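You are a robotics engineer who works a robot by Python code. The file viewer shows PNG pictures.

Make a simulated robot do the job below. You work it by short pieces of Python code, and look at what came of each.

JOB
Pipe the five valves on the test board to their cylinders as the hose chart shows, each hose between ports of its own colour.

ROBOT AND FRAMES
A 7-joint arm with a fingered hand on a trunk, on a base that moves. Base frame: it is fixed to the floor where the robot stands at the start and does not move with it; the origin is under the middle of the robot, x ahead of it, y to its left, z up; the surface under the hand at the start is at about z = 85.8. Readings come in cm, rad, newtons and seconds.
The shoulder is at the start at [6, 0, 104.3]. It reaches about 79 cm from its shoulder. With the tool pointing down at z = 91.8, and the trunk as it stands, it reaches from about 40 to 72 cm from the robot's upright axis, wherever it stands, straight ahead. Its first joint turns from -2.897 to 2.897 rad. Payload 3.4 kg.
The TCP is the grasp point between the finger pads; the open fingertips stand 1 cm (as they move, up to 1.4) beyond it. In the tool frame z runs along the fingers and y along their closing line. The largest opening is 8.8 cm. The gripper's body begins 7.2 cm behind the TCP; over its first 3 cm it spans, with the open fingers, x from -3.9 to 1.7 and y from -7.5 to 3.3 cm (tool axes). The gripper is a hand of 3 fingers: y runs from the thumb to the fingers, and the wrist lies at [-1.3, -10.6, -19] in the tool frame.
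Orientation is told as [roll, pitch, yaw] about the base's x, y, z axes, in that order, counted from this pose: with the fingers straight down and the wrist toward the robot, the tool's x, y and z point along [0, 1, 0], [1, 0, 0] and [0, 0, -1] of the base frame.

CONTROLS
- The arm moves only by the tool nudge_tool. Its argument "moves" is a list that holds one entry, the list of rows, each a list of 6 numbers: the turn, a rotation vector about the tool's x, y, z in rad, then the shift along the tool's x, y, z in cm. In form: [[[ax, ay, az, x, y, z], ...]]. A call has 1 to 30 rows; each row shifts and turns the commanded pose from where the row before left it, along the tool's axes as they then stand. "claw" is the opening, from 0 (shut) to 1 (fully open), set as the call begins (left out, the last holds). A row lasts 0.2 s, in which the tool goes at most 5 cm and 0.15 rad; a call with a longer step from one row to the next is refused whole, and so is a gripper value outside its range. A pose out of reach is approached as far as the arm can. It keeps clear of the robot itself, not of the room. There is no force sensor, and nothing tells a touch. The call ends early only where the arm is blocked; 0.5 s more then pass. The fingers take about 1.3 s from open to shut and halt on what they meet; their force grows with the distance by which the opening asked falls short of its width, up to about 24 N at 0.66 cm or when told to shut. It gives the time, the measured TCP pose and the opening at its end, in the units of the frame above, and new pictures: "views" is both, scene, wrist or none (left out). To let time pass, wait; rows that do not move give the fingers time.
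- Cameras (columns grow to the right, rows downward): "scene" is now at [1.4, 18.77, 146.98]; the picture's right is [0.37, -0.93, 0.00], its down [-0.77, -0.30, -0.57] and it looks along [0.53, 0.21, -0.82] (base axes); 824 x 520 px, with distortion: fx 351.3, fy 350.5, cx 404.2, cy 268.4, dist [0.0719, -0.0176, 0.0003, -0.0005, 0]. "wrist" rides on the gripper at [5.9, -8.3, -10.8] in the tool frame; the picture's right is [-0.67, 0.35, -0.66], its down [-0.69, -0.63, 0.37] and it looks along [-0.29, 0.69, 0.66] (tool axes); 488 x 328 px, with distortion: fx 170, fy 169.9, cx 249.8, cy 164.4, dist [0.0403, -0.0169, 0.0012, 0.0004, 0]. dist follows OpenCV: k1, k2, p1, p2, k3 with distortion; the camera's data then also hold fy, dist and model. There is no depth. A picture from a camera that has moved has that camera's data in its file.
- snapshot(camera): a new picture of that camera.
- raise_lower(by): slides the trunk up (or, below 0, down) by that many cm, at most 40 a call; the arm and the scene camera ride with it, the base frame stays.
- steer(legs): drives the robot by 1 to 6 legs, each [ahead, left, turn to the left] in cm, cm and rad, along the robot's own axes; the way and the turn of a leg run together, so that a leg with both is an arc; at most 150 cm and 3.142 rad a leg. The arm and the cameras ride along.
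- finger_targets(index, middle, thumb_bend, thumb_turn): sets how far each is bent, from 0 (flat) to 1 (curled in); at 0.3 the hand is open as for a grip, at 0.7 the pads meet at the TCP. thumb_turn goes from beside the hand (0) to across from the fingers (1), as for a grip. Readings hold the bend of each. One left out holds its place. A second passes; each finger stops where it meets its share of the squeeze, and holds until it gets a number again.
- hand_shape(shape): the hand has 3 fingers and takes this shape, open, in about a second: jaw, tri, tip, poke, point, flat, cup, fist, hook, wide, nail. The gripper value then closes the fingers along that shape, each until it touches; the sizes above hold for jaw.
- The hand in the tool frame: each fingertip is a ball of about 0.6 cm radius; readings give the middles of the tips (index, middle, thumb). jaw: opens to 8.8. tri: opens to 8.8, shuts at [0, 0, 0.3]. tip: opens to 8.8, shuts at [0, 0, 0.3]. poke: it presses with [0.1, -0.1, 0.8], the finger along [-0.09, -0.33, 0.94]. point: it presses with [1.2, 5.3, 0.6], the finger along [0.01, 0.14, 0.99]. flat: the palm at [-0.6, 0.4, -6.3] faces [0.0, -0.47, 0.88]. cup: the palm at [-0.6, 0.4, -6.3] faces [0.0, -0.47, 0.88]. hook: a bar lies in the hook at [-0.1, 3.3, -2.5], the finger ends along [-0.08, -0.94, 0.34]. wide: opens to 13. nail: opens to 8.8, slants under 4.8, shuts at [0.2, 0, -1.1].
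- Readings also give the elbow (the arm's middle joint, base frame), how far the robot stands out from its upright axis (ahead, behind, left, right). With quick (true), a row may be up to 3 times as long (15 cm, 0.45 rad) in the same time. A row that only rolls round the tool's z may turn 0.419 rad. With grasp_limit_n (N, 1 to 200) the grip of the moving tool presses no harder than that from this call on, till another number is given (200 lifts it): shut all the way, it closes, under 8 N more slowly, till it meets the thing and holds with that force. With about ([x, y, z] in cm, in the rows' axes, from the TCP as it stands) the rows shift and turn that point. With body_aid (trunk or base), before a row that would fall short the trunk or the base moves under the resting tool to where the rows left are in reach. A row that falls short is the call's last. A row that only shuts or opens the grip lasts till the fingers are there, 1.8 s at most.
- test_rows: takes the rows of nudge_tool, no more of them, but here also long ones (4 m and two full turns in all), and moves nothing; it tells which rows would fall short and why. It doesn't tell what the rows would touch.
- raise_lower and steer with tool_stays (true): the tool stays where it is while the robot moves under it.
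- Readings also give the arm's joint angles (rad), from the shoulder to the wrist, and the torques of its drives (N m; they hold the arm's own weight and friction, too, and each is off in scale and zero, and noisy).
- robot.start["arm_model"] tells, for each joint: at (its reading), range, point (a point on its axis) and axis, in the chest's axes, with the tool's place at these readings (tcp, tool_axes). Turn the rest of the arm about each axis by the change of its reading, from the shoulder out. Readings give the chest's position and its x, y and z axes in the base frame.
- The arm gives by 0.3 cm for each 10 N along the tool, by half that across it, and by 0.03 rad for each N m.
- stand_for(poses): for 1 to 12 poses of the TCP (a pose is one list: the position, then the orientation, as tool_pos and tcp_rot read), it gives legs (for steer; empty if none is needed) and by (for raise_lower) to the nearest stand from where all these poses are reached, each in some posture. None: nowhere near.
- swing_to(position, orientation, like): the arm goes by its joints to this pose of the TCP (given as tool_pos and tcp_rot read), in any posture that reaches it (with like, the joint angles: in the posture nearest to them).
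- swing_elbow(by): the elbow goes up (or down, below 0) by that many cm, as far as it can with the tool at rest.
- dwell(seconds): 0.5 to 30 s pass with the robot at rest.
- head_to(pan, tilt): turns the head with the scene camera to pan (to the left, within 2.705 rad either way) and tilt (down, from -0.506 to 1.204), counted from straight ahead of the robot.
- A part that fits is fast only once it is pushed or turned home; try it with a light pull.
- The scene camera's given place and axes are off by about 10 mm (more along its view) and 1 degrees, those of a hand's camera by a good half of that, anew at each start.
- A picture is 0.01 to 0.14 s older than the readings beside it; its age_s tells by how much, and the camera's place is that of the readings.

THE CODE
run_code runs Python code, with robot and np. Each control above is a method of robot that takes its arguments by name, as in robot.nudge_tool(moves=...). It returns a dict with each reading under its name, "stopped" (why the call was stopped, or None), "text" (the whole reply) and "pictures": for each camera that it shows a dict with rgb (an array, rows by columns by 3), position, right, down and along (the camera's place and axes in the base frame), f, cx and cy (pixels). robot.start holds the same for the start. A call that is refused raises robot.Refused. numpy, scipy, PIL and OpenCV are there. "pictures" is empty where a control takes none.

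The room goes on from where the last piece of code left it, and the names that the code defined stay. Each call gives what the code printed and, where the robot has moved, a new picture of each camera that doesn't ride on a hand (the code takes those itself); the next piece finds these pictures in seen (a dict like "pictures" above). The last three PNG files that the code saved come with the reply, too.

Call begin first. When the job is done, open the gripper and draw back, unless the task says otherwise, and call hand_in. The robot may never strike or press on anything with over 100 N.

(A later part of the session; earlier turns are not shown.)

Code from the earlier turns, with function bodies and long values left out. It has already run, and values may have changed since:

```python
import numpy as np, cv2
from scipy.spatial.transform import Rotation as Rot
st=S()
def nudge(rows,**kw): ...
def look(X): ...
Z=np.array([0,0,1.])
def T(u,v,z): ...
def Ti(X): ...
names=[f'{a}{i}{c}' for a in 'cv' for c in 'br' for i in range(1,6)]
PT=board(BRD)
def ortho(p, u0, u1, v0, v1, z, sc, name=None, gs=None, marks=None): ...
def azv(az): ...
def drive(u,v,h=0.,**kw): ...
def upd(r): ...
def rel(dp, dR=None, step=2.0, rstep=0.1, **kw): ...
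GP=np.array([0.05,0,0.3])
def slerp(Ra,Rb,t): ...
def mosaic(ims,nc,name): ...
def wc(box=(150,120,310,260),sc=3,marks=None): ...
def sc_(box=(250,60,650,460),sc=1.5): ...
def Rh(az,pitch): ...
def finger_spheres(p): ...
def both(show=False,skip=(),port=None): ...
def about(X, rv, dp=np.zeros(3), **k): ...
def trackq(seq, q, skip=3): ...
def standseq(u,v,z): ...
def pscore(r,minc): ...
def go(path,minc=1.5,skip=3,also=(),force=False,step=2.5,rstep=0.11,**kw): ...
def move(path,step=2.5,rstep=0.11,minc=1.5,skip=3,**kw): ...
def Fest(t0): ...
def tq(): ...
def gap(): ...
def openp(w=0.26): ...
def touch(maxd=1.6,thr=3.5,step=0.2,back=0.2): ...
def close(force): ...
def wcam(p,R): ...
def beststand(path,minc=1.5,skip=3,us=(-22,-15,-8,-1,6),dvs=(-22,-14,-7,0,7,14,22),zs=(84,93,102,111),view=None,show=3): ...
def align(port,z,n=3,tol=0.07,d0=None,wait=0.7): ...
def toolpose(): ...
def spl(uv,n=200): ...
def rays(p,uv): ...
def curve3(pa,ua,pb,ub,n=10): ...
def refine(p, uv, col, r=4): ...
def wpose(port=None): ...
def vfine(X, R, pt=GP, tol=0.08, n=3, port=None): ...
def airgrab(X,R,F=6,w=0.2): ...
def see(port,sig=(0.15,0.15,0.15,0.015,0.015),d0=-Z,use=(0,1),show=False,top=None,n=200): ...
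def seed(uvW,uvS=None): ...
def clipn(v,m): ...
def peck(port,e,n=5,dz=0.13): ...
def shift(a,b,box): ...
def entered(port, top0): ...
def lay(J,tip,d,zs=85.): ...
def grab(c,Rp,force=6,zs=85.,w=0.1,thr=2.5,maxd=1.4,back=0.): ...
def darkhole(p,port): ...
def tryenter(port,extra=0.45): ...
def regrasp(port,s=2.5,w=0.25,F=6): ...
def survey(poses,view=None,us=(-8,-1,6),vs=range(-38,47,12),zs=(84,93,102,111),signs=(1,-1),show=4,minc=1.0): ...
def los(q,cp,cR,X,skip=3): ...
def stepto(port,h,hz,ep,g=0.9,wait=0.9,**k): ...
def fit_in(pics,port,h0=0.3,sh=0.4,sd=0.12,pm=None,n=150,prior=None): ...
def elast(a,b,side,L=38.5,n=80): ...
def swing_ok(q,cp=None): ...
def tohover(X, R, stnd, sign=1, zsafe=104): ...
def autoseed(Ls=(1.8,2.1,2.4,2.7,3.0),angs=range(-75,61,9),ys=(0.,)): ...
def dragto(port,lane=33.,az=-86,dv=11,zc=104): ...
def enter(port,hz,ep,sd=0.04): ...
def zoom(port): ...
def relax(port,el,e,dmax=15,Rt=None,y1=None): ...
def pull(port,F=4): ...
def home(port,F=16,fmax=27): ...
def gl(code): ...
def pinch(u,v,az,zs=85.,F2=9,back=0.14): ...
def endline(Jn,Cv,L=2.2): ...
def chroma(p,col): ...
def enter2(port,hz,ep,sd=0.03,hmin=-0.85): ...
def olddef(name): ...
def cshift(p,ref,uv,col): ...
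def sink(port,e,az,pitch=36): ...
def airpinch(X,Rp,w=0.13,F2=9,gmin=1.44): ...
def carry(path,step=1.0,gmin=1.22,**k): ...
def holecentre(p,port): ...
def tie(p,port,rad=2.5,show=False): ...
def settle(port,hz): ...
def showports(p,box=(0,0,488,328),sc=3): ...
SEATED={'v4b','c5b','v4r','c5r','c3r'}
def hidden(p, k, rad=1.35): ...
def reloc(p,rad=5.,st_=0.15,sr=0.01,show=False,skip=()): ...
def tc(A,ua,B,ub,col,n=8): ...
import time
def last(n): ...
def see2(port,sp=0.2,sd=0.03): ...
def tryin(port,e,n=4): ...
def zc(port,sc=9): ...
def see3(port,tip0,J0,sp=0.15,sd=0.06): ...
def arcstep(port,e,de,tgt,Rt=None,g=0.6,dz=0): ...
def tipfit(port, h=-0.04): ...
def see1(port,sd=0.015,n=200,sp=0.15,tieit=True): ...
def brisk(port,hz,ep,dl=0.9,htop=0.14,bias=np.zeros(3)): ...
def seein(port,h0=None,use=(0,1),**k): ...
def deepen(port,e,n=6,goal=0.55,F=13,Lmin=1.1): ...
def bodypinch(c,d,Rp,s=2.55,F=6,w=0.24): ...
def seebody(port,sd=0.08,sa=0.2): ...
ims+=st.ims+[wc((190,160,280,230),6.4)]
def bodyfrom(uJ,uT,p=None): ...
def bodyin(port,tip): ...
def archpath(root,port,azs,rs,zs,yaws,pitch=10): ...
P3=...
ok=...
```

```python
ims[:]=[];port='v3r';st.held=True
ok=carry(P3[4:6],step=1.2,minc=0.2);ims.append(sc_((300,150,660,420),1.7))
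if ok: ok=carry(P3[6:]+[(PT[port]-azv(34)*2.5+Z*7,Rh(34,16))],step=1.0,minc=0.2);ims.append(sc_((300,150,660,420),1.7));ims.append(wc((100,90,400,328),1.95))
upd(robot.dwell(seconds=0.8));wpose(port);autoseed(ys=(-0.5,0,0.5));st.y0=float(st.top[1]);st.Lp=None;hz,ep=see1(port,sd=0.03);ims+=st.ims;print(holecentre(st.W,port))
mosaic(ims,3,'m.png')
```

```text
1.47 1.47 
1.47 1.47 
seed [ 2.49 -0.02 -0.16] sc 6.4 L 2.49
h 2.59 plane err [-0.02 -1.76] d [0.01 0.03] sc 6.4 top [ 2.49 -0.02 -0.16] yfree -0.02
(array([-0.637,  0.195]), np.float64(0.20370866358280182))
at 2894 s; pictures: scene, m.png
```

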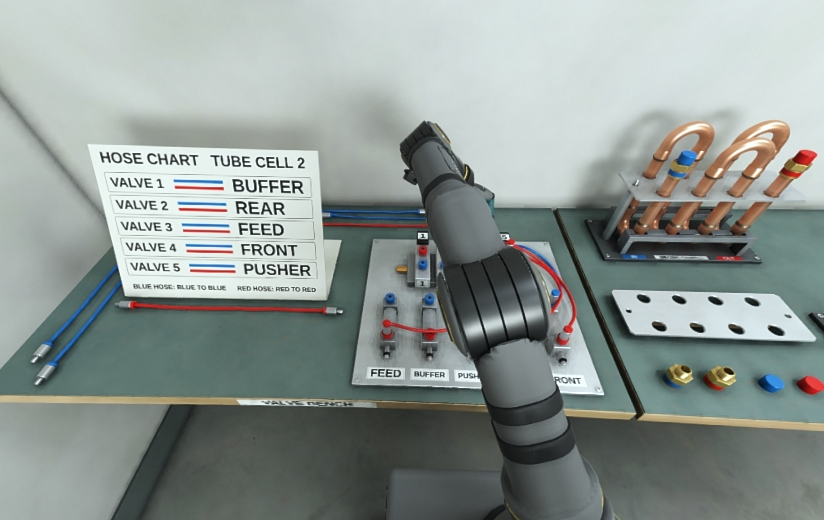

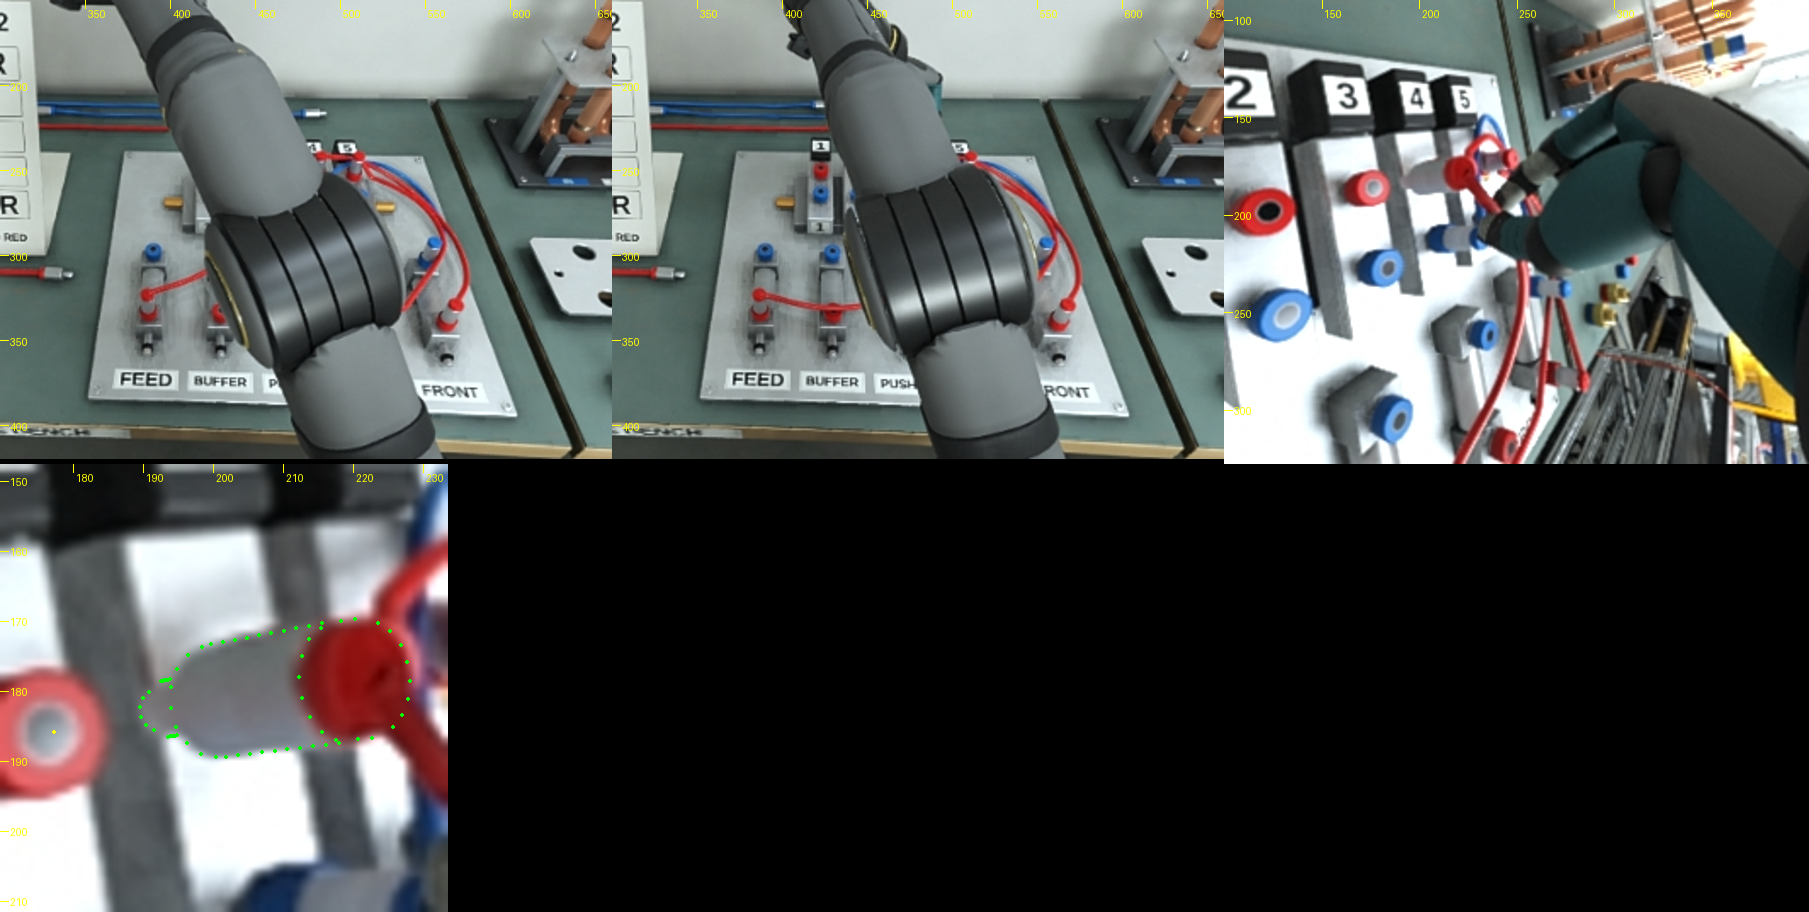

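```python
st.tb[port]=np.array([-0.5,0.15]);st.y0=-0.1;ims[:]=[];hz,ep=see1(port,sd=0.03);hz,ep=stepto(port,1.7,hz,ep,g=1.0,wait=1.0,sd=0.03);hz,ep=stepto(port,1.1,hz,ep,g=1.0,wait=1.0,sd=0.03);hz,sh=enter2(port,hz,ep,hmin=-0.9)
```

```text
h 2.74 plane err [-0.01 -1.84] d [0.01 0.03] sc 6.3 top [ 2.51 -0.1  -0.31] yfree -0.02
h 1.72 plane err [-0.26 -0.16] d [-0.04 -0.  ] sc 5.7 top [ 2.61 -0.1  -0.22] yfree -0.23
h 0.99 plane err [0.1  0.06] d [0.01 0.01] sc 6.3 top [ 2.51 -0.1  -0.21] yfree -0.05
h 0.82 plane err [0.06 0.03] d [0.02 0.01] sc 6.0 top [ 2.51 -0.1  -0.18] yfree -0.13
h 0.64 plane err [-0.01 -0.02] d [0.   0.01] sc 5.9 top [ 2.54 -0.1  -0.21] yfree -0.11
(0.62, [0.0, -0.03], [0.0, 0.0])
(0.42, [0.02, 0.03], [-0.0, 0.0])
(0.34, [0.04, -0.15], [0.1, -0.1])
(0.25, [0.04, -0.01], [0.1, -0.0])
(0.11, [0.05, 0.07], [0.1, 0.1])
(-0.06, [0.0, 0.06], [-0.1, -0.1])
(-0.28, [-0.06, -0.0], [0.9, -0.9])
dark 0.00
at 2916 s; pictures: scene, m.png
```

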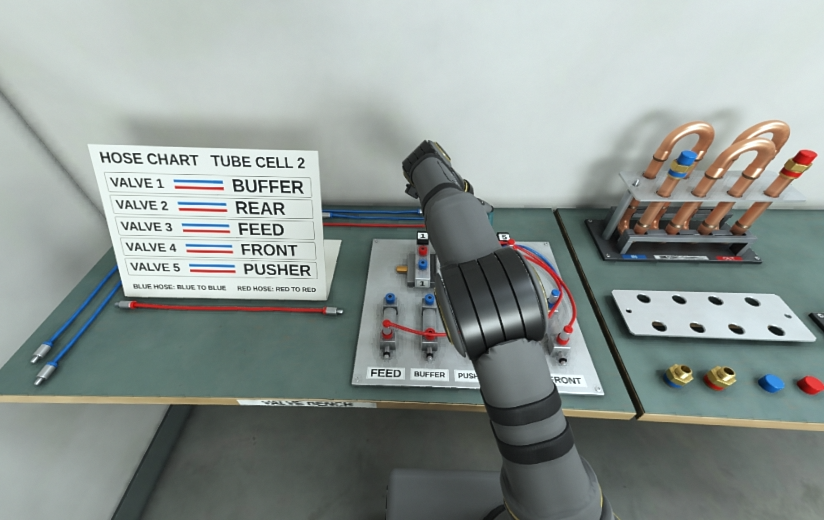

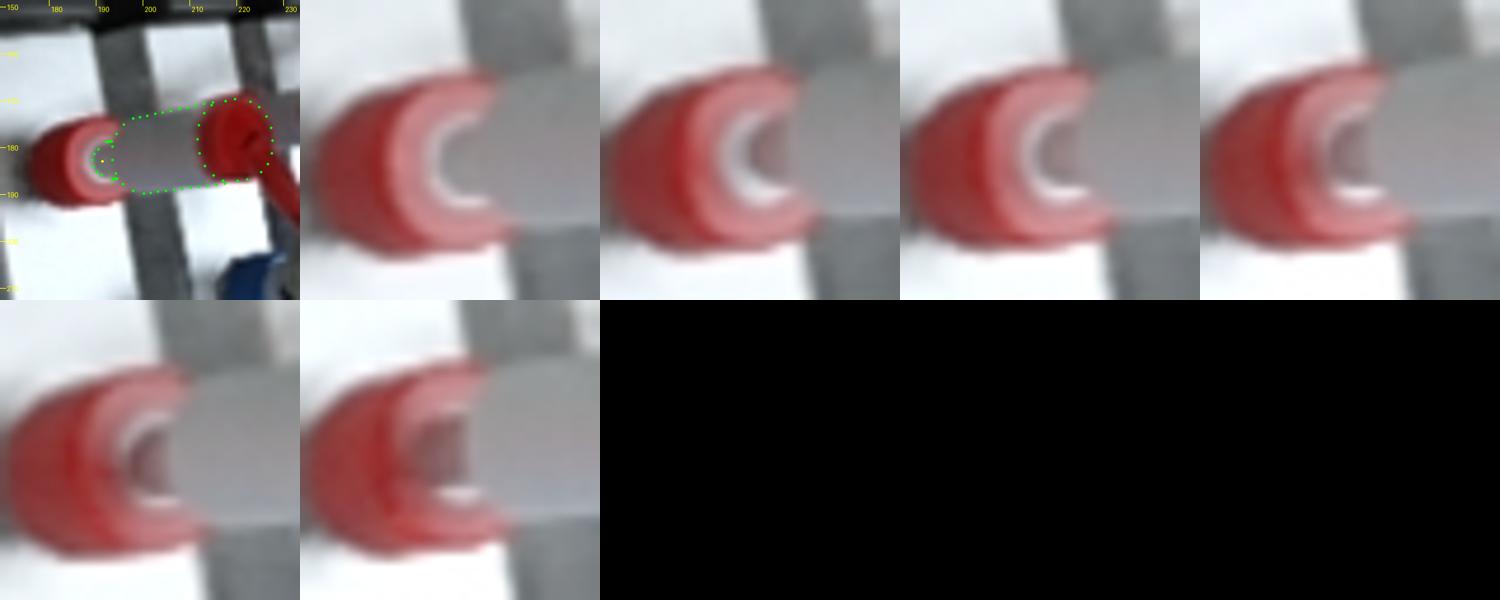

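```python
def relax2(port,e,el=-45,dmax=11,Rt=None):
    g0=gap();sc0=st.sc;R0_=st.R.copy();r=st.tp+st.tR@GP-st.J;e00=np.degrees(np.arcsin(r[2]/np.linalg.norm(r)))
    for i in range(9):
        r=st.tp+st.tR@GP-st.J;L=np.linalg.norm(r);e0=np.degrees(np.arcsin(r[2]/L))
        if e0<el+4: break
        e1d=max(el,e0-dmax);e1=np.radians(e1d);h=r*[1,1,0]/np.hypot(r[0],r[1]);r1=L*(np.cos(e1)*h+np.sin(e1)*Z);dp=r1-r-clipn(e,0.25)*0.7
        if Rt is None: rel(dp,step=0.3)
        else: about(st.fp+st.fR@GP,Rot.from_matrix(slerp(R0_,Rt,min(1,(e00-e1d)/(e00-el)))@st.R.T).as_rotvec(),dp,step=0.3,rstep=0.03)
        e=seein(port,max(0.25,st.h),sh=0.08,sd=0.07);ims.extend(st.ims)
        if st.sc<0.65*sc0 or np.linalg.norm(e)>0.75 or gap()<g0-0.17: print('STOP');return e,False
    return e,True
ims[:]=[];e=settle(port,hz);ims+=st.ims;st.t0=tq();e,ok=relax2(port,e,-40);print(ok,st.r['fingertips']);mosaic(ims,4,'m.png')
```

```text
depth 0.22 top off [-0.02 -0.22] tool top [ 2.44  0.01 -0.5 ] pinch-J [-2.11 -1.39 -0.08] gap 1.47 sc 255 dark 0.00
y0 -0.05
depth 0.15 top off [0.   0.01] tool top [ 2.27  0.01 -0.93] pinch-J [-2.06 -1.37 -0.56] gap 1.47 sc 263 dark 0.00
depth 0.20 top off [-0.08 -0.08] tool top [ 1.87  0.03 -1.34] pinch-J [-1.85 -1.2  -1.06] gap 1.47 sc 249 dark 0.00
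depth 0.17 top off [ 0.02 -0.05] tool top [ 1.56  0.02 -1.6 ] pinch-J [-1.66 -1.08 -1.41] gap 1.47 sc 244 dark 0.00
depth 0.11 top off [-0.02  0.02] tool top [ 1.33  0.02 -1.82] pinch-J [-1.52 -1.   -1.67] gap 1.47 sc 243 dark 0.00
True [[0.11, 0.63, 0.14], [-0.67, -0.22, -4.88], [0.02, -0.84, 0.21]]
at 2921 s; pictures: scene, m.png
```

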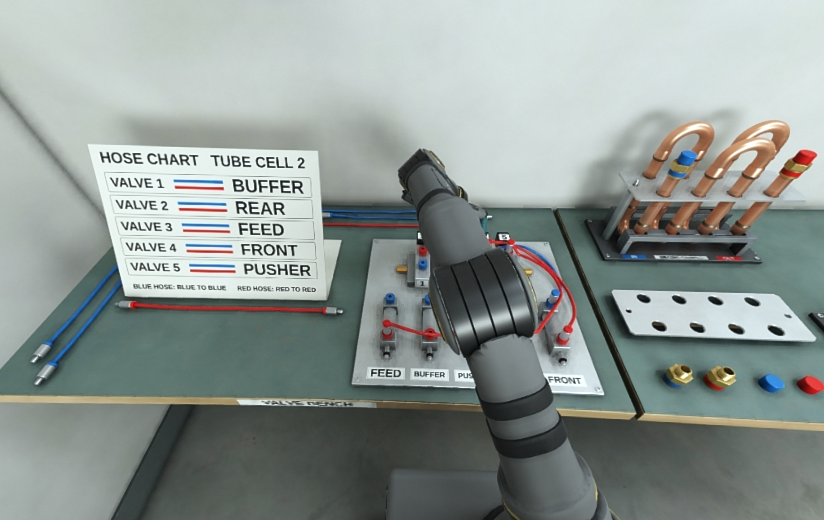

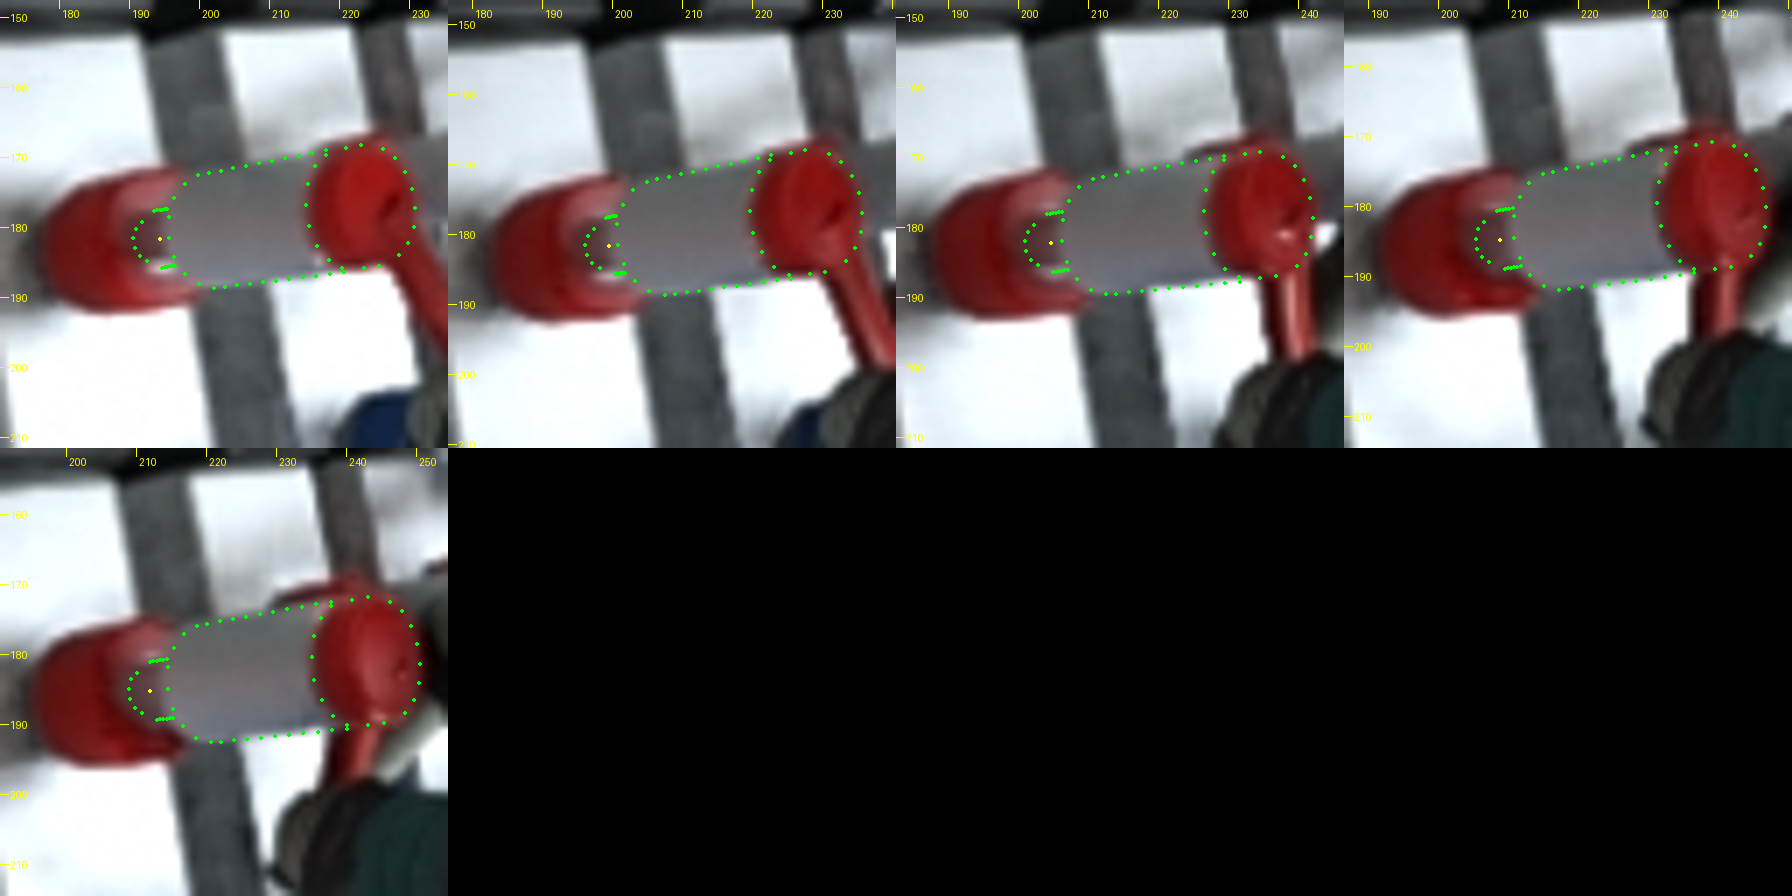

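```python
ims[:]=[];e=deepen(port,e,n=6,F=12,Lmin=1.15);print(st.r['fingertips']);mosaic(ims,4,'m.png')
```

```text
F [-1.3  0.1  2.8] depth 0.03 top off [-0.09 -0.12] tool top [ 0.9  -0.   -2.12] pinch-J [-1.24 -0.84 -2.08] gap 1.50 sc 246 dark 0.00
F [-0.4 -0.2  3.2] depth 0.10 top off [-0.12 -0.11] tool top [ 0.6   0.03 -2.22] pinch-J [-1.04 -0.66 -2.27] gap 1.50 sc 232 dark 0.00
F [-1.3 -0.4  4.7] depth 0.01 top off [-0.04 -0.04] tool top [ 0.34  0.04 -2.41] pinch-J [-0.88 -0.53 -2.52] gap 1.50 sc 211 dark 0.00
F [-2.  -0.7  5.9] depth -0.08 top off [-0.11  0.02] tool top [ 0.23 -0.04 -2.6 ] pinch-J [-0.8  -0.58 -2.74] gap 1.63 sc 212 dark 0.00
F [-2.6 -0.6  5.6] depth -0.06 top off [-0.07 -0.1 ] tool top [ 0.18  0.01 -2.62] pinch-J [-0.78 -0.52 -2.77] gap 1.63 sc 198 dark 0.00
F [-1.8 -1.   5.1] depth -0.08 top off [0.01 0.11] tool top [ 0.26 -0.05 -2.64] pinch-J [-0.82 -0.61 -2.77] gap 1.63 sc 212 dark 0.00
[[0.11, 0.66, 0.23], [-0.67, -0.22, -4.88], [0.13, -0.97, 0.2]]
at 2927 s; pictures: scene, m.png
```

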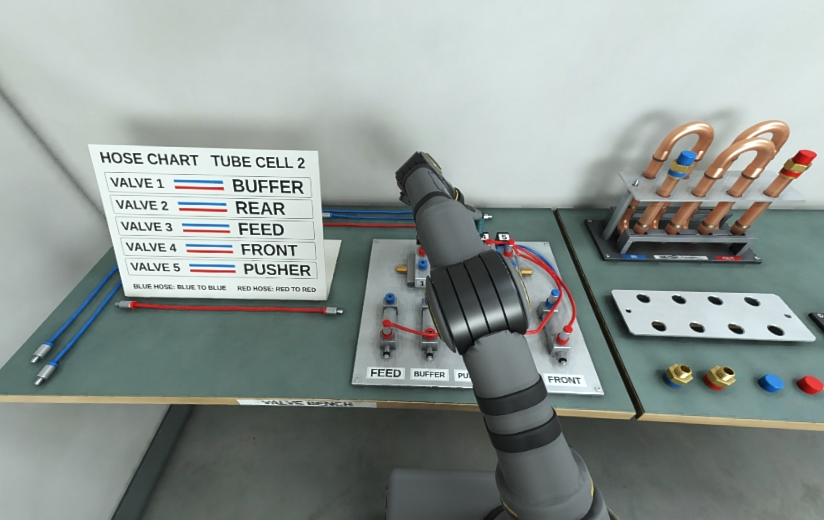

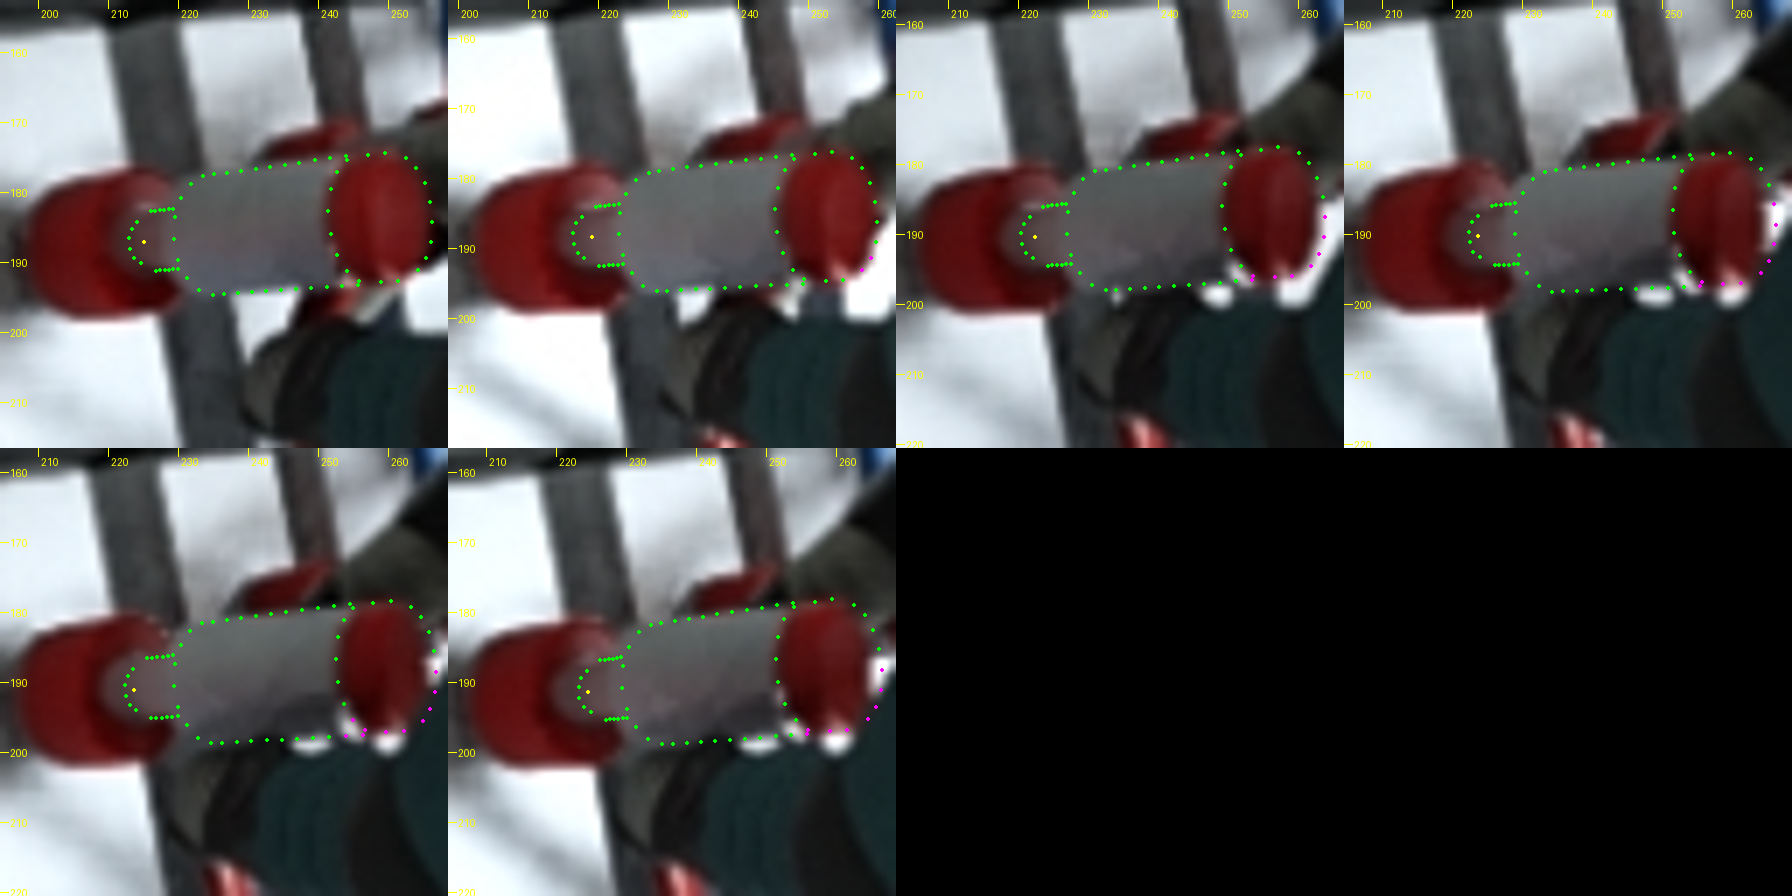

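```python
ims[:]=[zc(port,11)];e=tipfit(port,-0.03);ims+=st.ims;ft=np.array(st.r['fingertips']);Lp=np.linalg.norm(st.top-(ft[0]+ft[2])/2);print(Lp)
rel(Z*0.55,step=0.15);upd(robot.dwell(seconds=0.8));hz,ep=see1(port,sd=0.05);ims+=st.ims+[zc(port,11)];print(Ti(st.c+2.3*st.d-PT[port]).round(2),gap(),holecentre(st.W,port));mosaic(ims,4,'m.png')
```

```text
tip [ 0.07  0.34 -0.03] J [-0.02 -0.04  3.82] top [ 0.21  0.05 -2.47] free h 0.06 sc 6.0
2.695851469912741
h -0.06 plane err [0.09 0.35] d [-0.04  0.05] sc 5.7 top [ 0.57  0.05 -2.18] yfree 0.04
[ 0.08  0.29 -0.06] 1.63 (array([-0.219, -0.537]), np.float64(0.08794742822647095))
at 2929 s; pictures: scene, m.png
```

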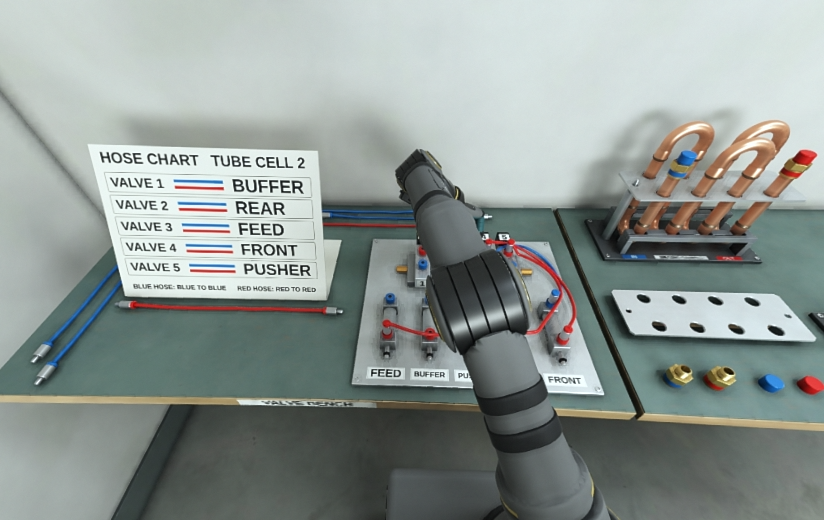

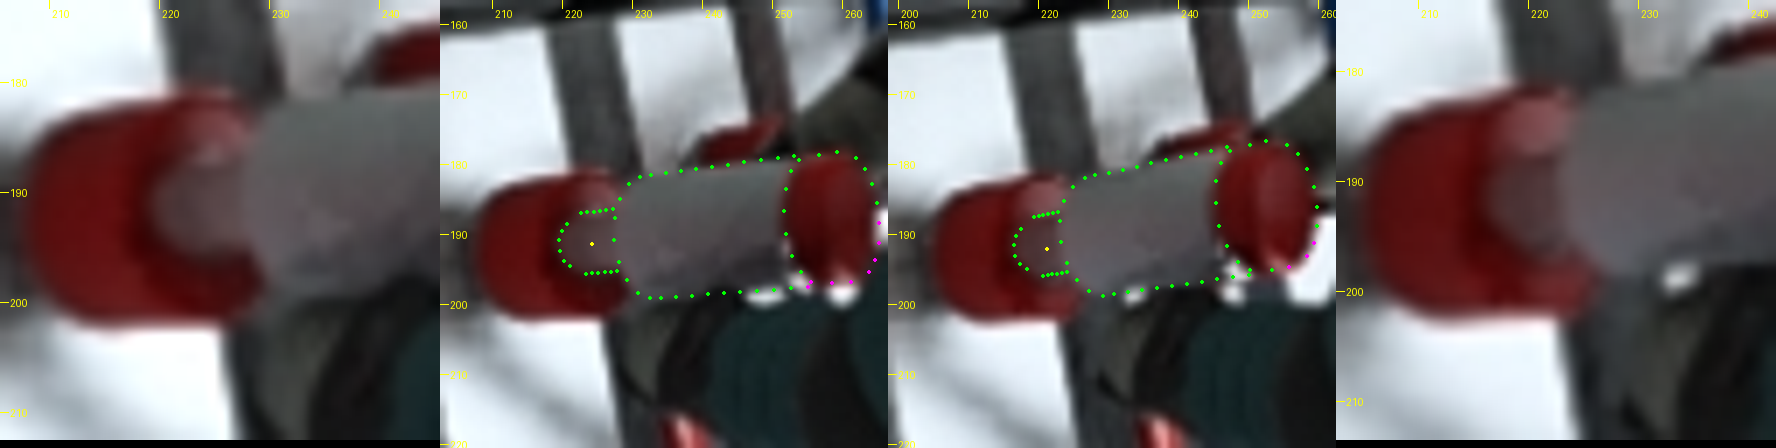

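```python
st.Lp=2.52;ims[:]=[]
for k in range(4):
    rel(Z*0.35-azv(34)*0.12,step=0.15);upd(robot.dwell(seconds=0.7));hz,ep=see1(port,sd=0.05);ims+=st.ims;print('   tip',Ti(st.c+2.3*st.d-PT[port]).round(2),gap())
    if hz>0.3: break
mosaic(ims,4,'m.png')
```

```text
h 0.09 plane err [0.13 0.38] d [-0.1   0.01] sc 5.7 top [ 1.02 -0.07 -2.18] yfree 0.02
   tip [0.14 0.47 0.09] 1.63
h 0.33 plane err [0.47 0.27] d [0.01 0.02] sc 6.8 top [ 1.17 -0.12 -2.11] yfree -0.03
   tip [0.5  0.57 0.33] 1.63
at 2933 s; pictures: scene, m.png
```

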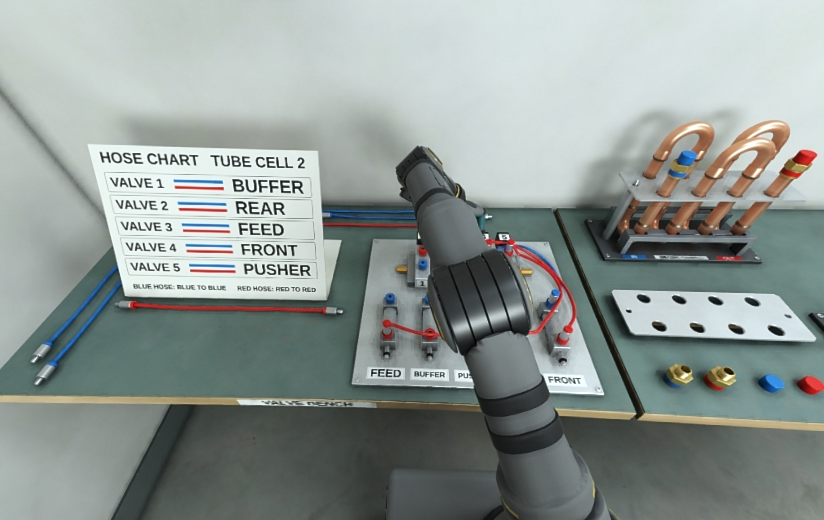

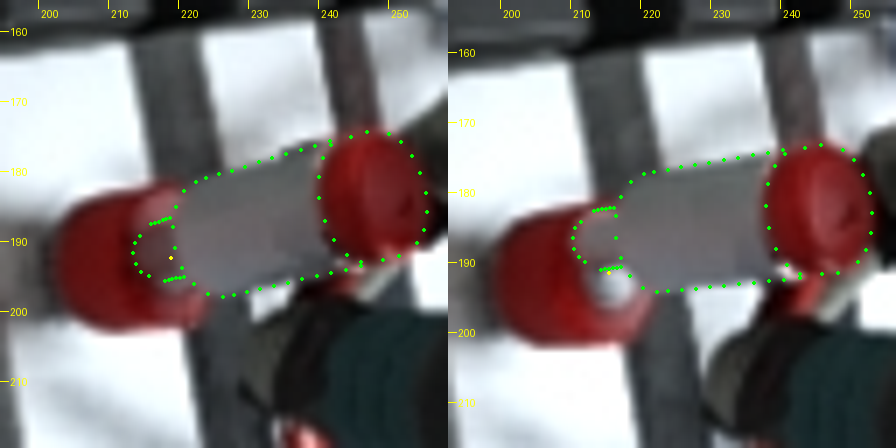

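```python
st.Lp=2.45;hz,ep=see1(port,sd=0.03);brisk(port,hz,ep,dl=0.55);ims0=list(ims);e=seein(port,0.25,sh=0.2,sd=0.08);mosaic(ims0+st.ims,4,'m.png')
```

```text
h 0.22 plane err [0.48 0.28] d [0.   0.01] sc 6.6 top [ 1.17 -0.07 -2.  ] yfree -0.06
h 0.22 plane err [ 0.09 -0.02] d [0.01 0.02] sc 5.9 top [ 1.13 -0.06 -2.05] yfree 0.04
h 0.11 plane err [-0.03 -0.11] d [-0.01  0.01] sc 6.4 top [ 1.17 -0.03 -1.99] yfree -0.05
tip [-0.02 -0.    0.11]
drop [ 0.41  0.29 -0.66]
dark 0.00 1.63
depth 0.20 top off [0.22 0.18] tool top [ 0.85 -0.03 -2.2 ] pinch-J [-1.19 -0.85 -2.18] gap 1.63 sc 263 dark 0.00
at 2941 s; pictures: scene, m.png
```

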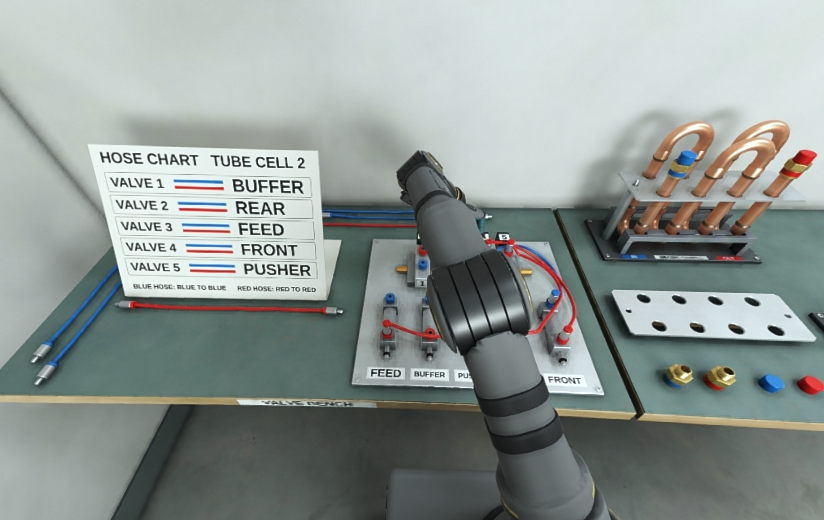

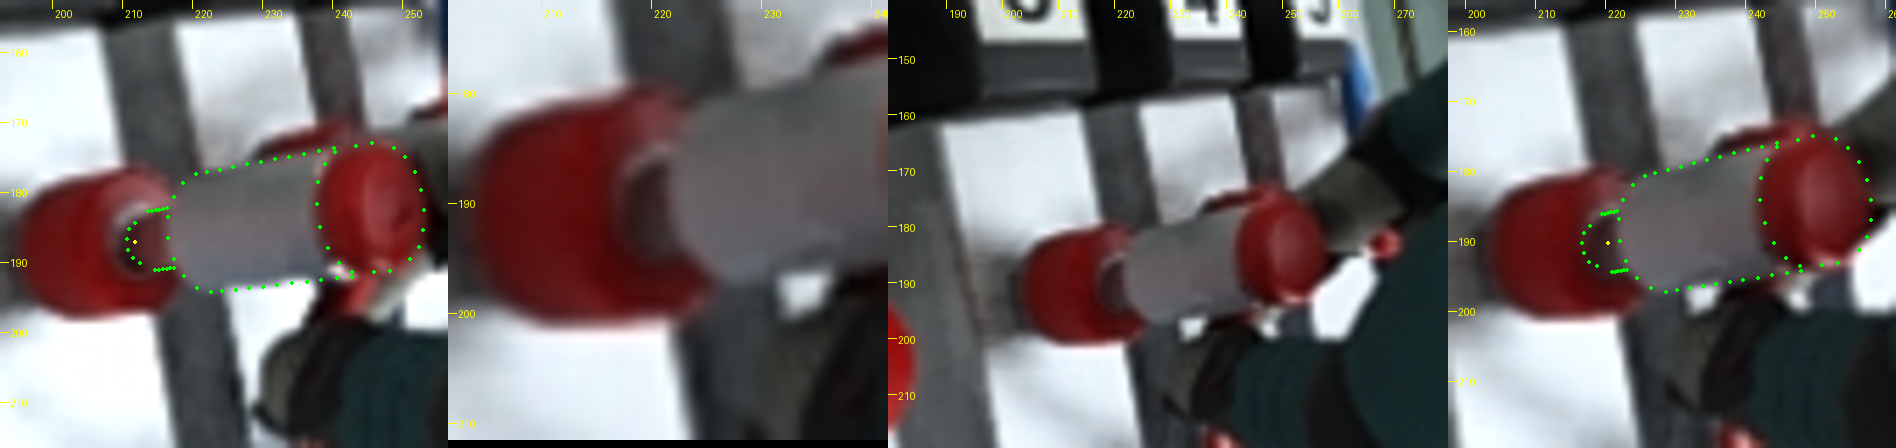

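```python
ims[:]=[];st.t0=tq();e=deepen(port,e,n=6,F=12,Lmin=1.15);print(st.r['fingertips']);mosaic(ims,4,'m.png')
```

```text
F [-0.9  0.2  2.2] depth 0.30 top off [0.21 0.08] tool top [ 0.73 -0.04 -2.29] pinch-J [-1.11 -0.8  -2.3 ] gap 1.63 sc 263 dark 0.00
F [-1.3 -0.2  3.8] depth 0.46 top off [ 0.   -0.04] tool top [ 0.45  0.03 -2.29] pinch-J [-0.93 -0.59 -2.38] gap 1.63 sc 248 dark 0.41
F [-1.5 -0.2  4.4] depth 0.48 top off [-0.19 -0.2 ] tool top [ 0.25  0.03 -2.35] pinch-J [-0.78 -0.5  -2.49] gap 1.63 sc 245 dark 0.53
F [-3.6 -0.8  4.6] depth 0.67 top off [ 0.01 -0.1 ] tool top [ 0.28  0.12 -2.34] pinch-J [-0.87 -0.43 -2.46] gap 1.63 sc 243 dark 0.31
[[0.11, 0.66, 0.23], [-0.67, -0.22, -4.88], [0.13, -0.97, 0.2]]
at 2946 s; pictures: scene, m.png
```

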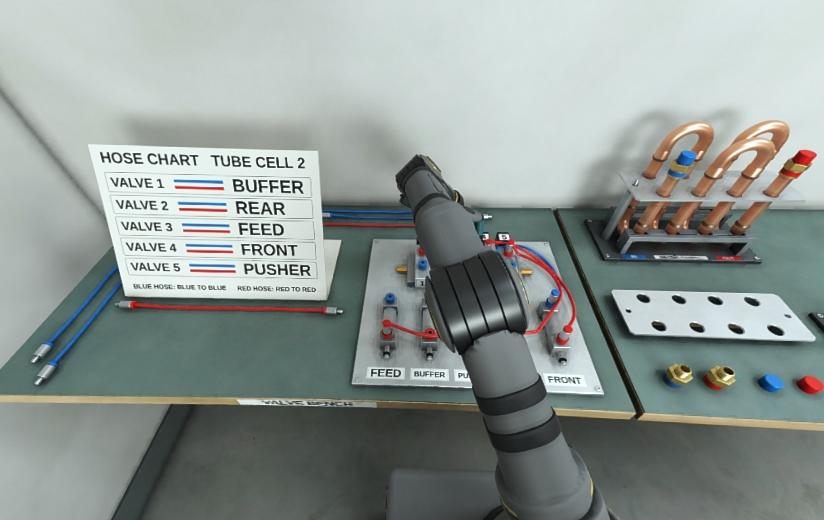

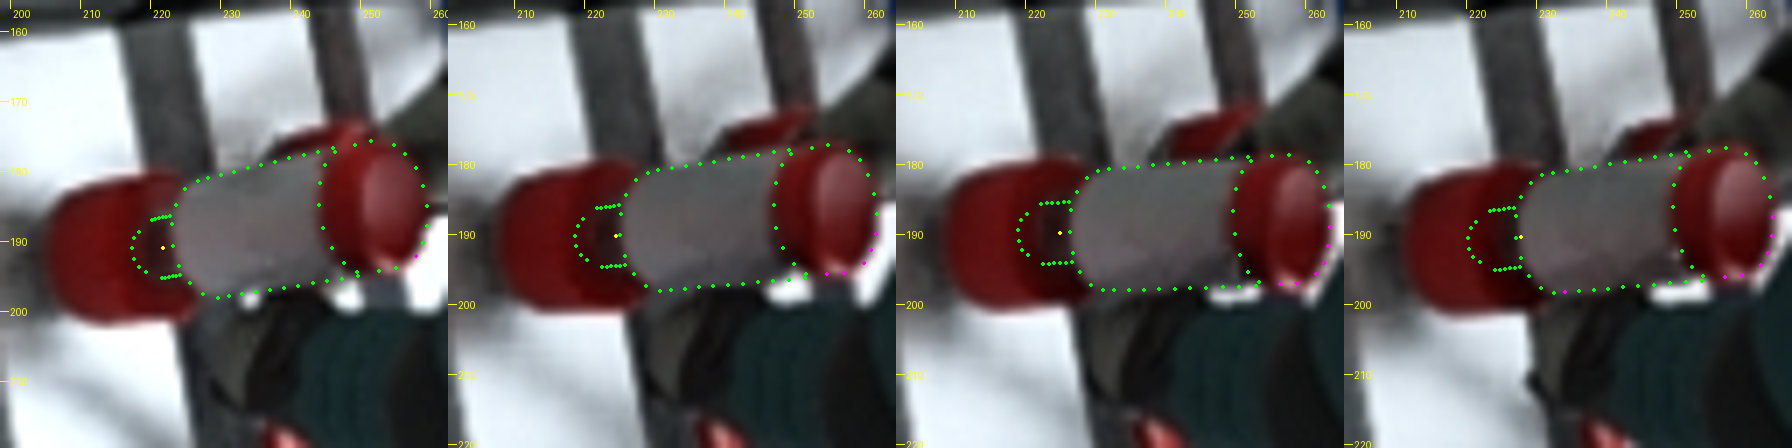

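```python
def finish(port):
    ims[:]=[];st.held=False;st.Lp=None;rel(Z*0.1,step=0.1)
    if not regrasp(port): mosaic(ims,4,'m.png');return False
    home(port);ok=pull(port)
    if ok: SEATED.add(port);rel(Z*7,step=1.5);wpose()
    mosaic(ims,4,'m.png');print(port,ok,len(SEATED));return ok
finish(port)
```

```text
depth 0.52 top off [ 0.25 -0.02] tool top [ 0.33  0.18 -2.66] pinch-J [-1.02 -0.46 -2.76] gap 3.53 sc 250 dark 0.16
err [ 0.03 -0.02  0.01]
gap 2.13 [[0.04, 0.98, 0.37], [-0.69, -0.3, -4.67], [0.04, -1.15, 0.21]]
weak tie 4.3 weak tie 4.1 [(0.04, 6), (0.09, 8), (0.3, 8), (0.5, 10), (0.53, 13), (0.57, 14), (0.65, 16), (1.02, 12), (1.16, 14)] [[0.1, 0.9, 0.27], [-0.69, -0.26, -5.08], [0.15, -1.12, 0.2]]
weak tie 3.9 pull [-5.2, -5.9, -5.9] gap 2.18
depth 1.23 top off [ 0.08 -0.05] tool top [0.29 0.13 1.25] pinch-J [-0.05  0.13  0.98] gap 3.44 sc 248 dark 0.00
v3r True 8
at 2974 s; pictures: scene, m.png
```

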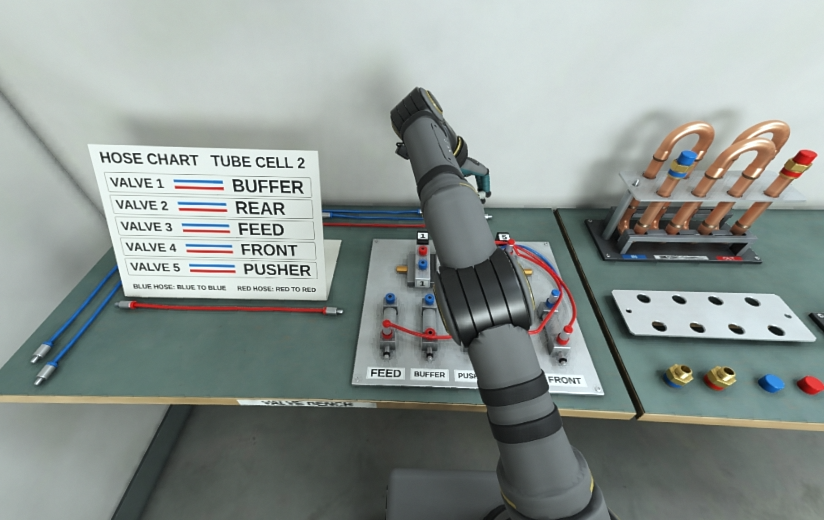

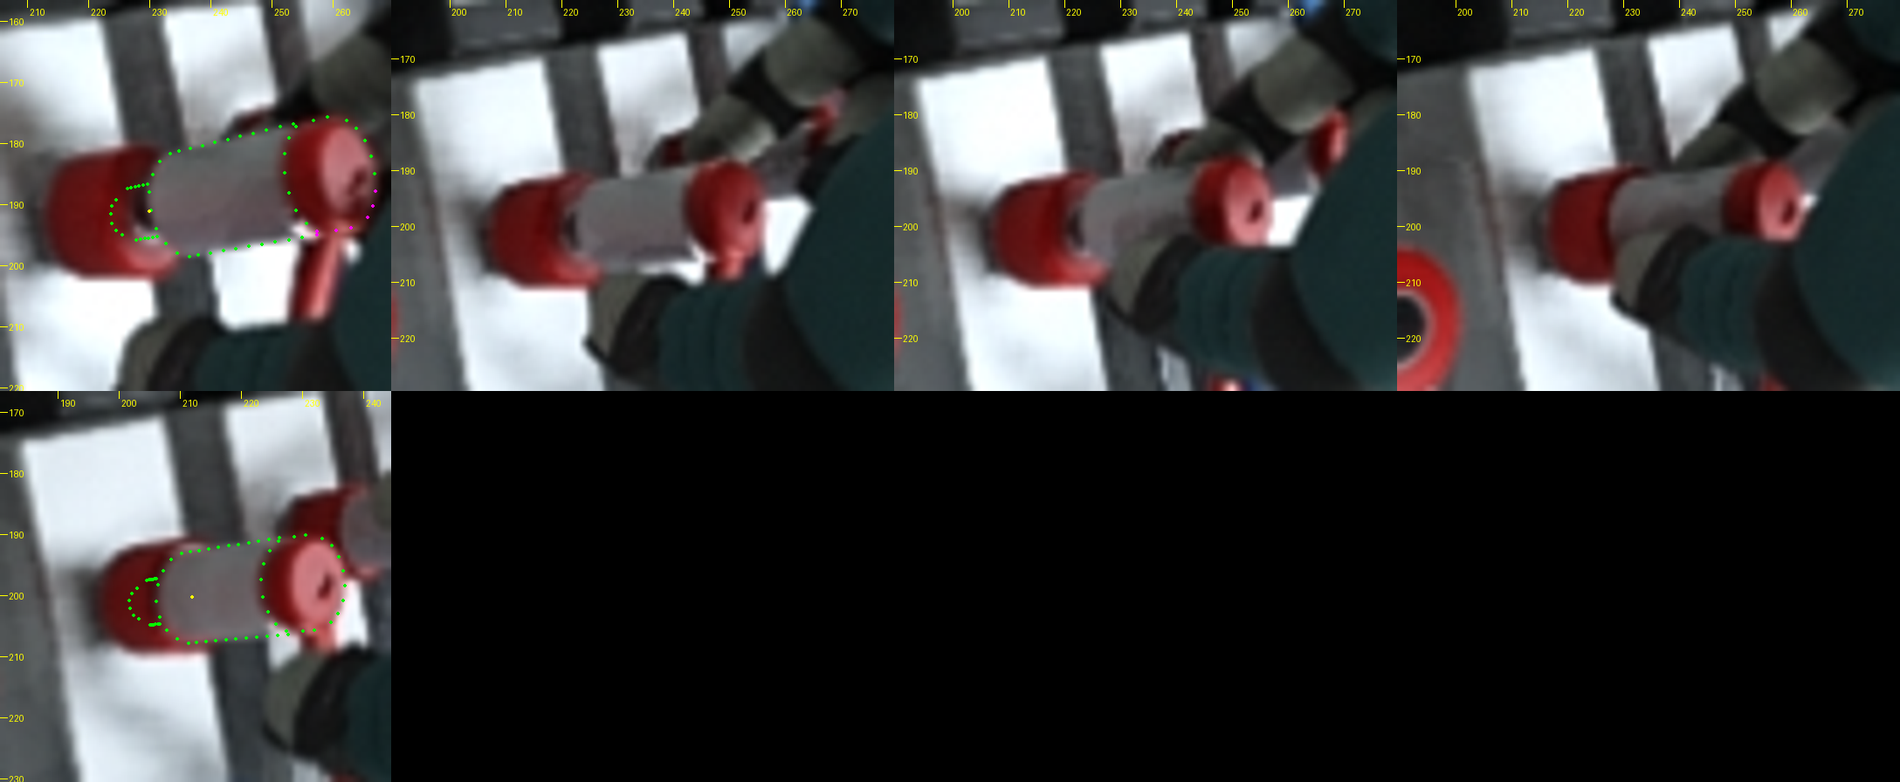

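```python
move([(T(48,-28,108),Rh(20,10))],minc=0.5);wpose();print(list(st.W.get('m',[])));ortho(st.W,30,62,-44,0,91,25,'a.png',gs=4,marks=np.array([PT[k] for k in names]));print(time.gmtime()[3:5])
```

```text
['v2b', 'v3b', 'v5b']
(5, 55)
at 2976 s; pictures: scene, a.png
```

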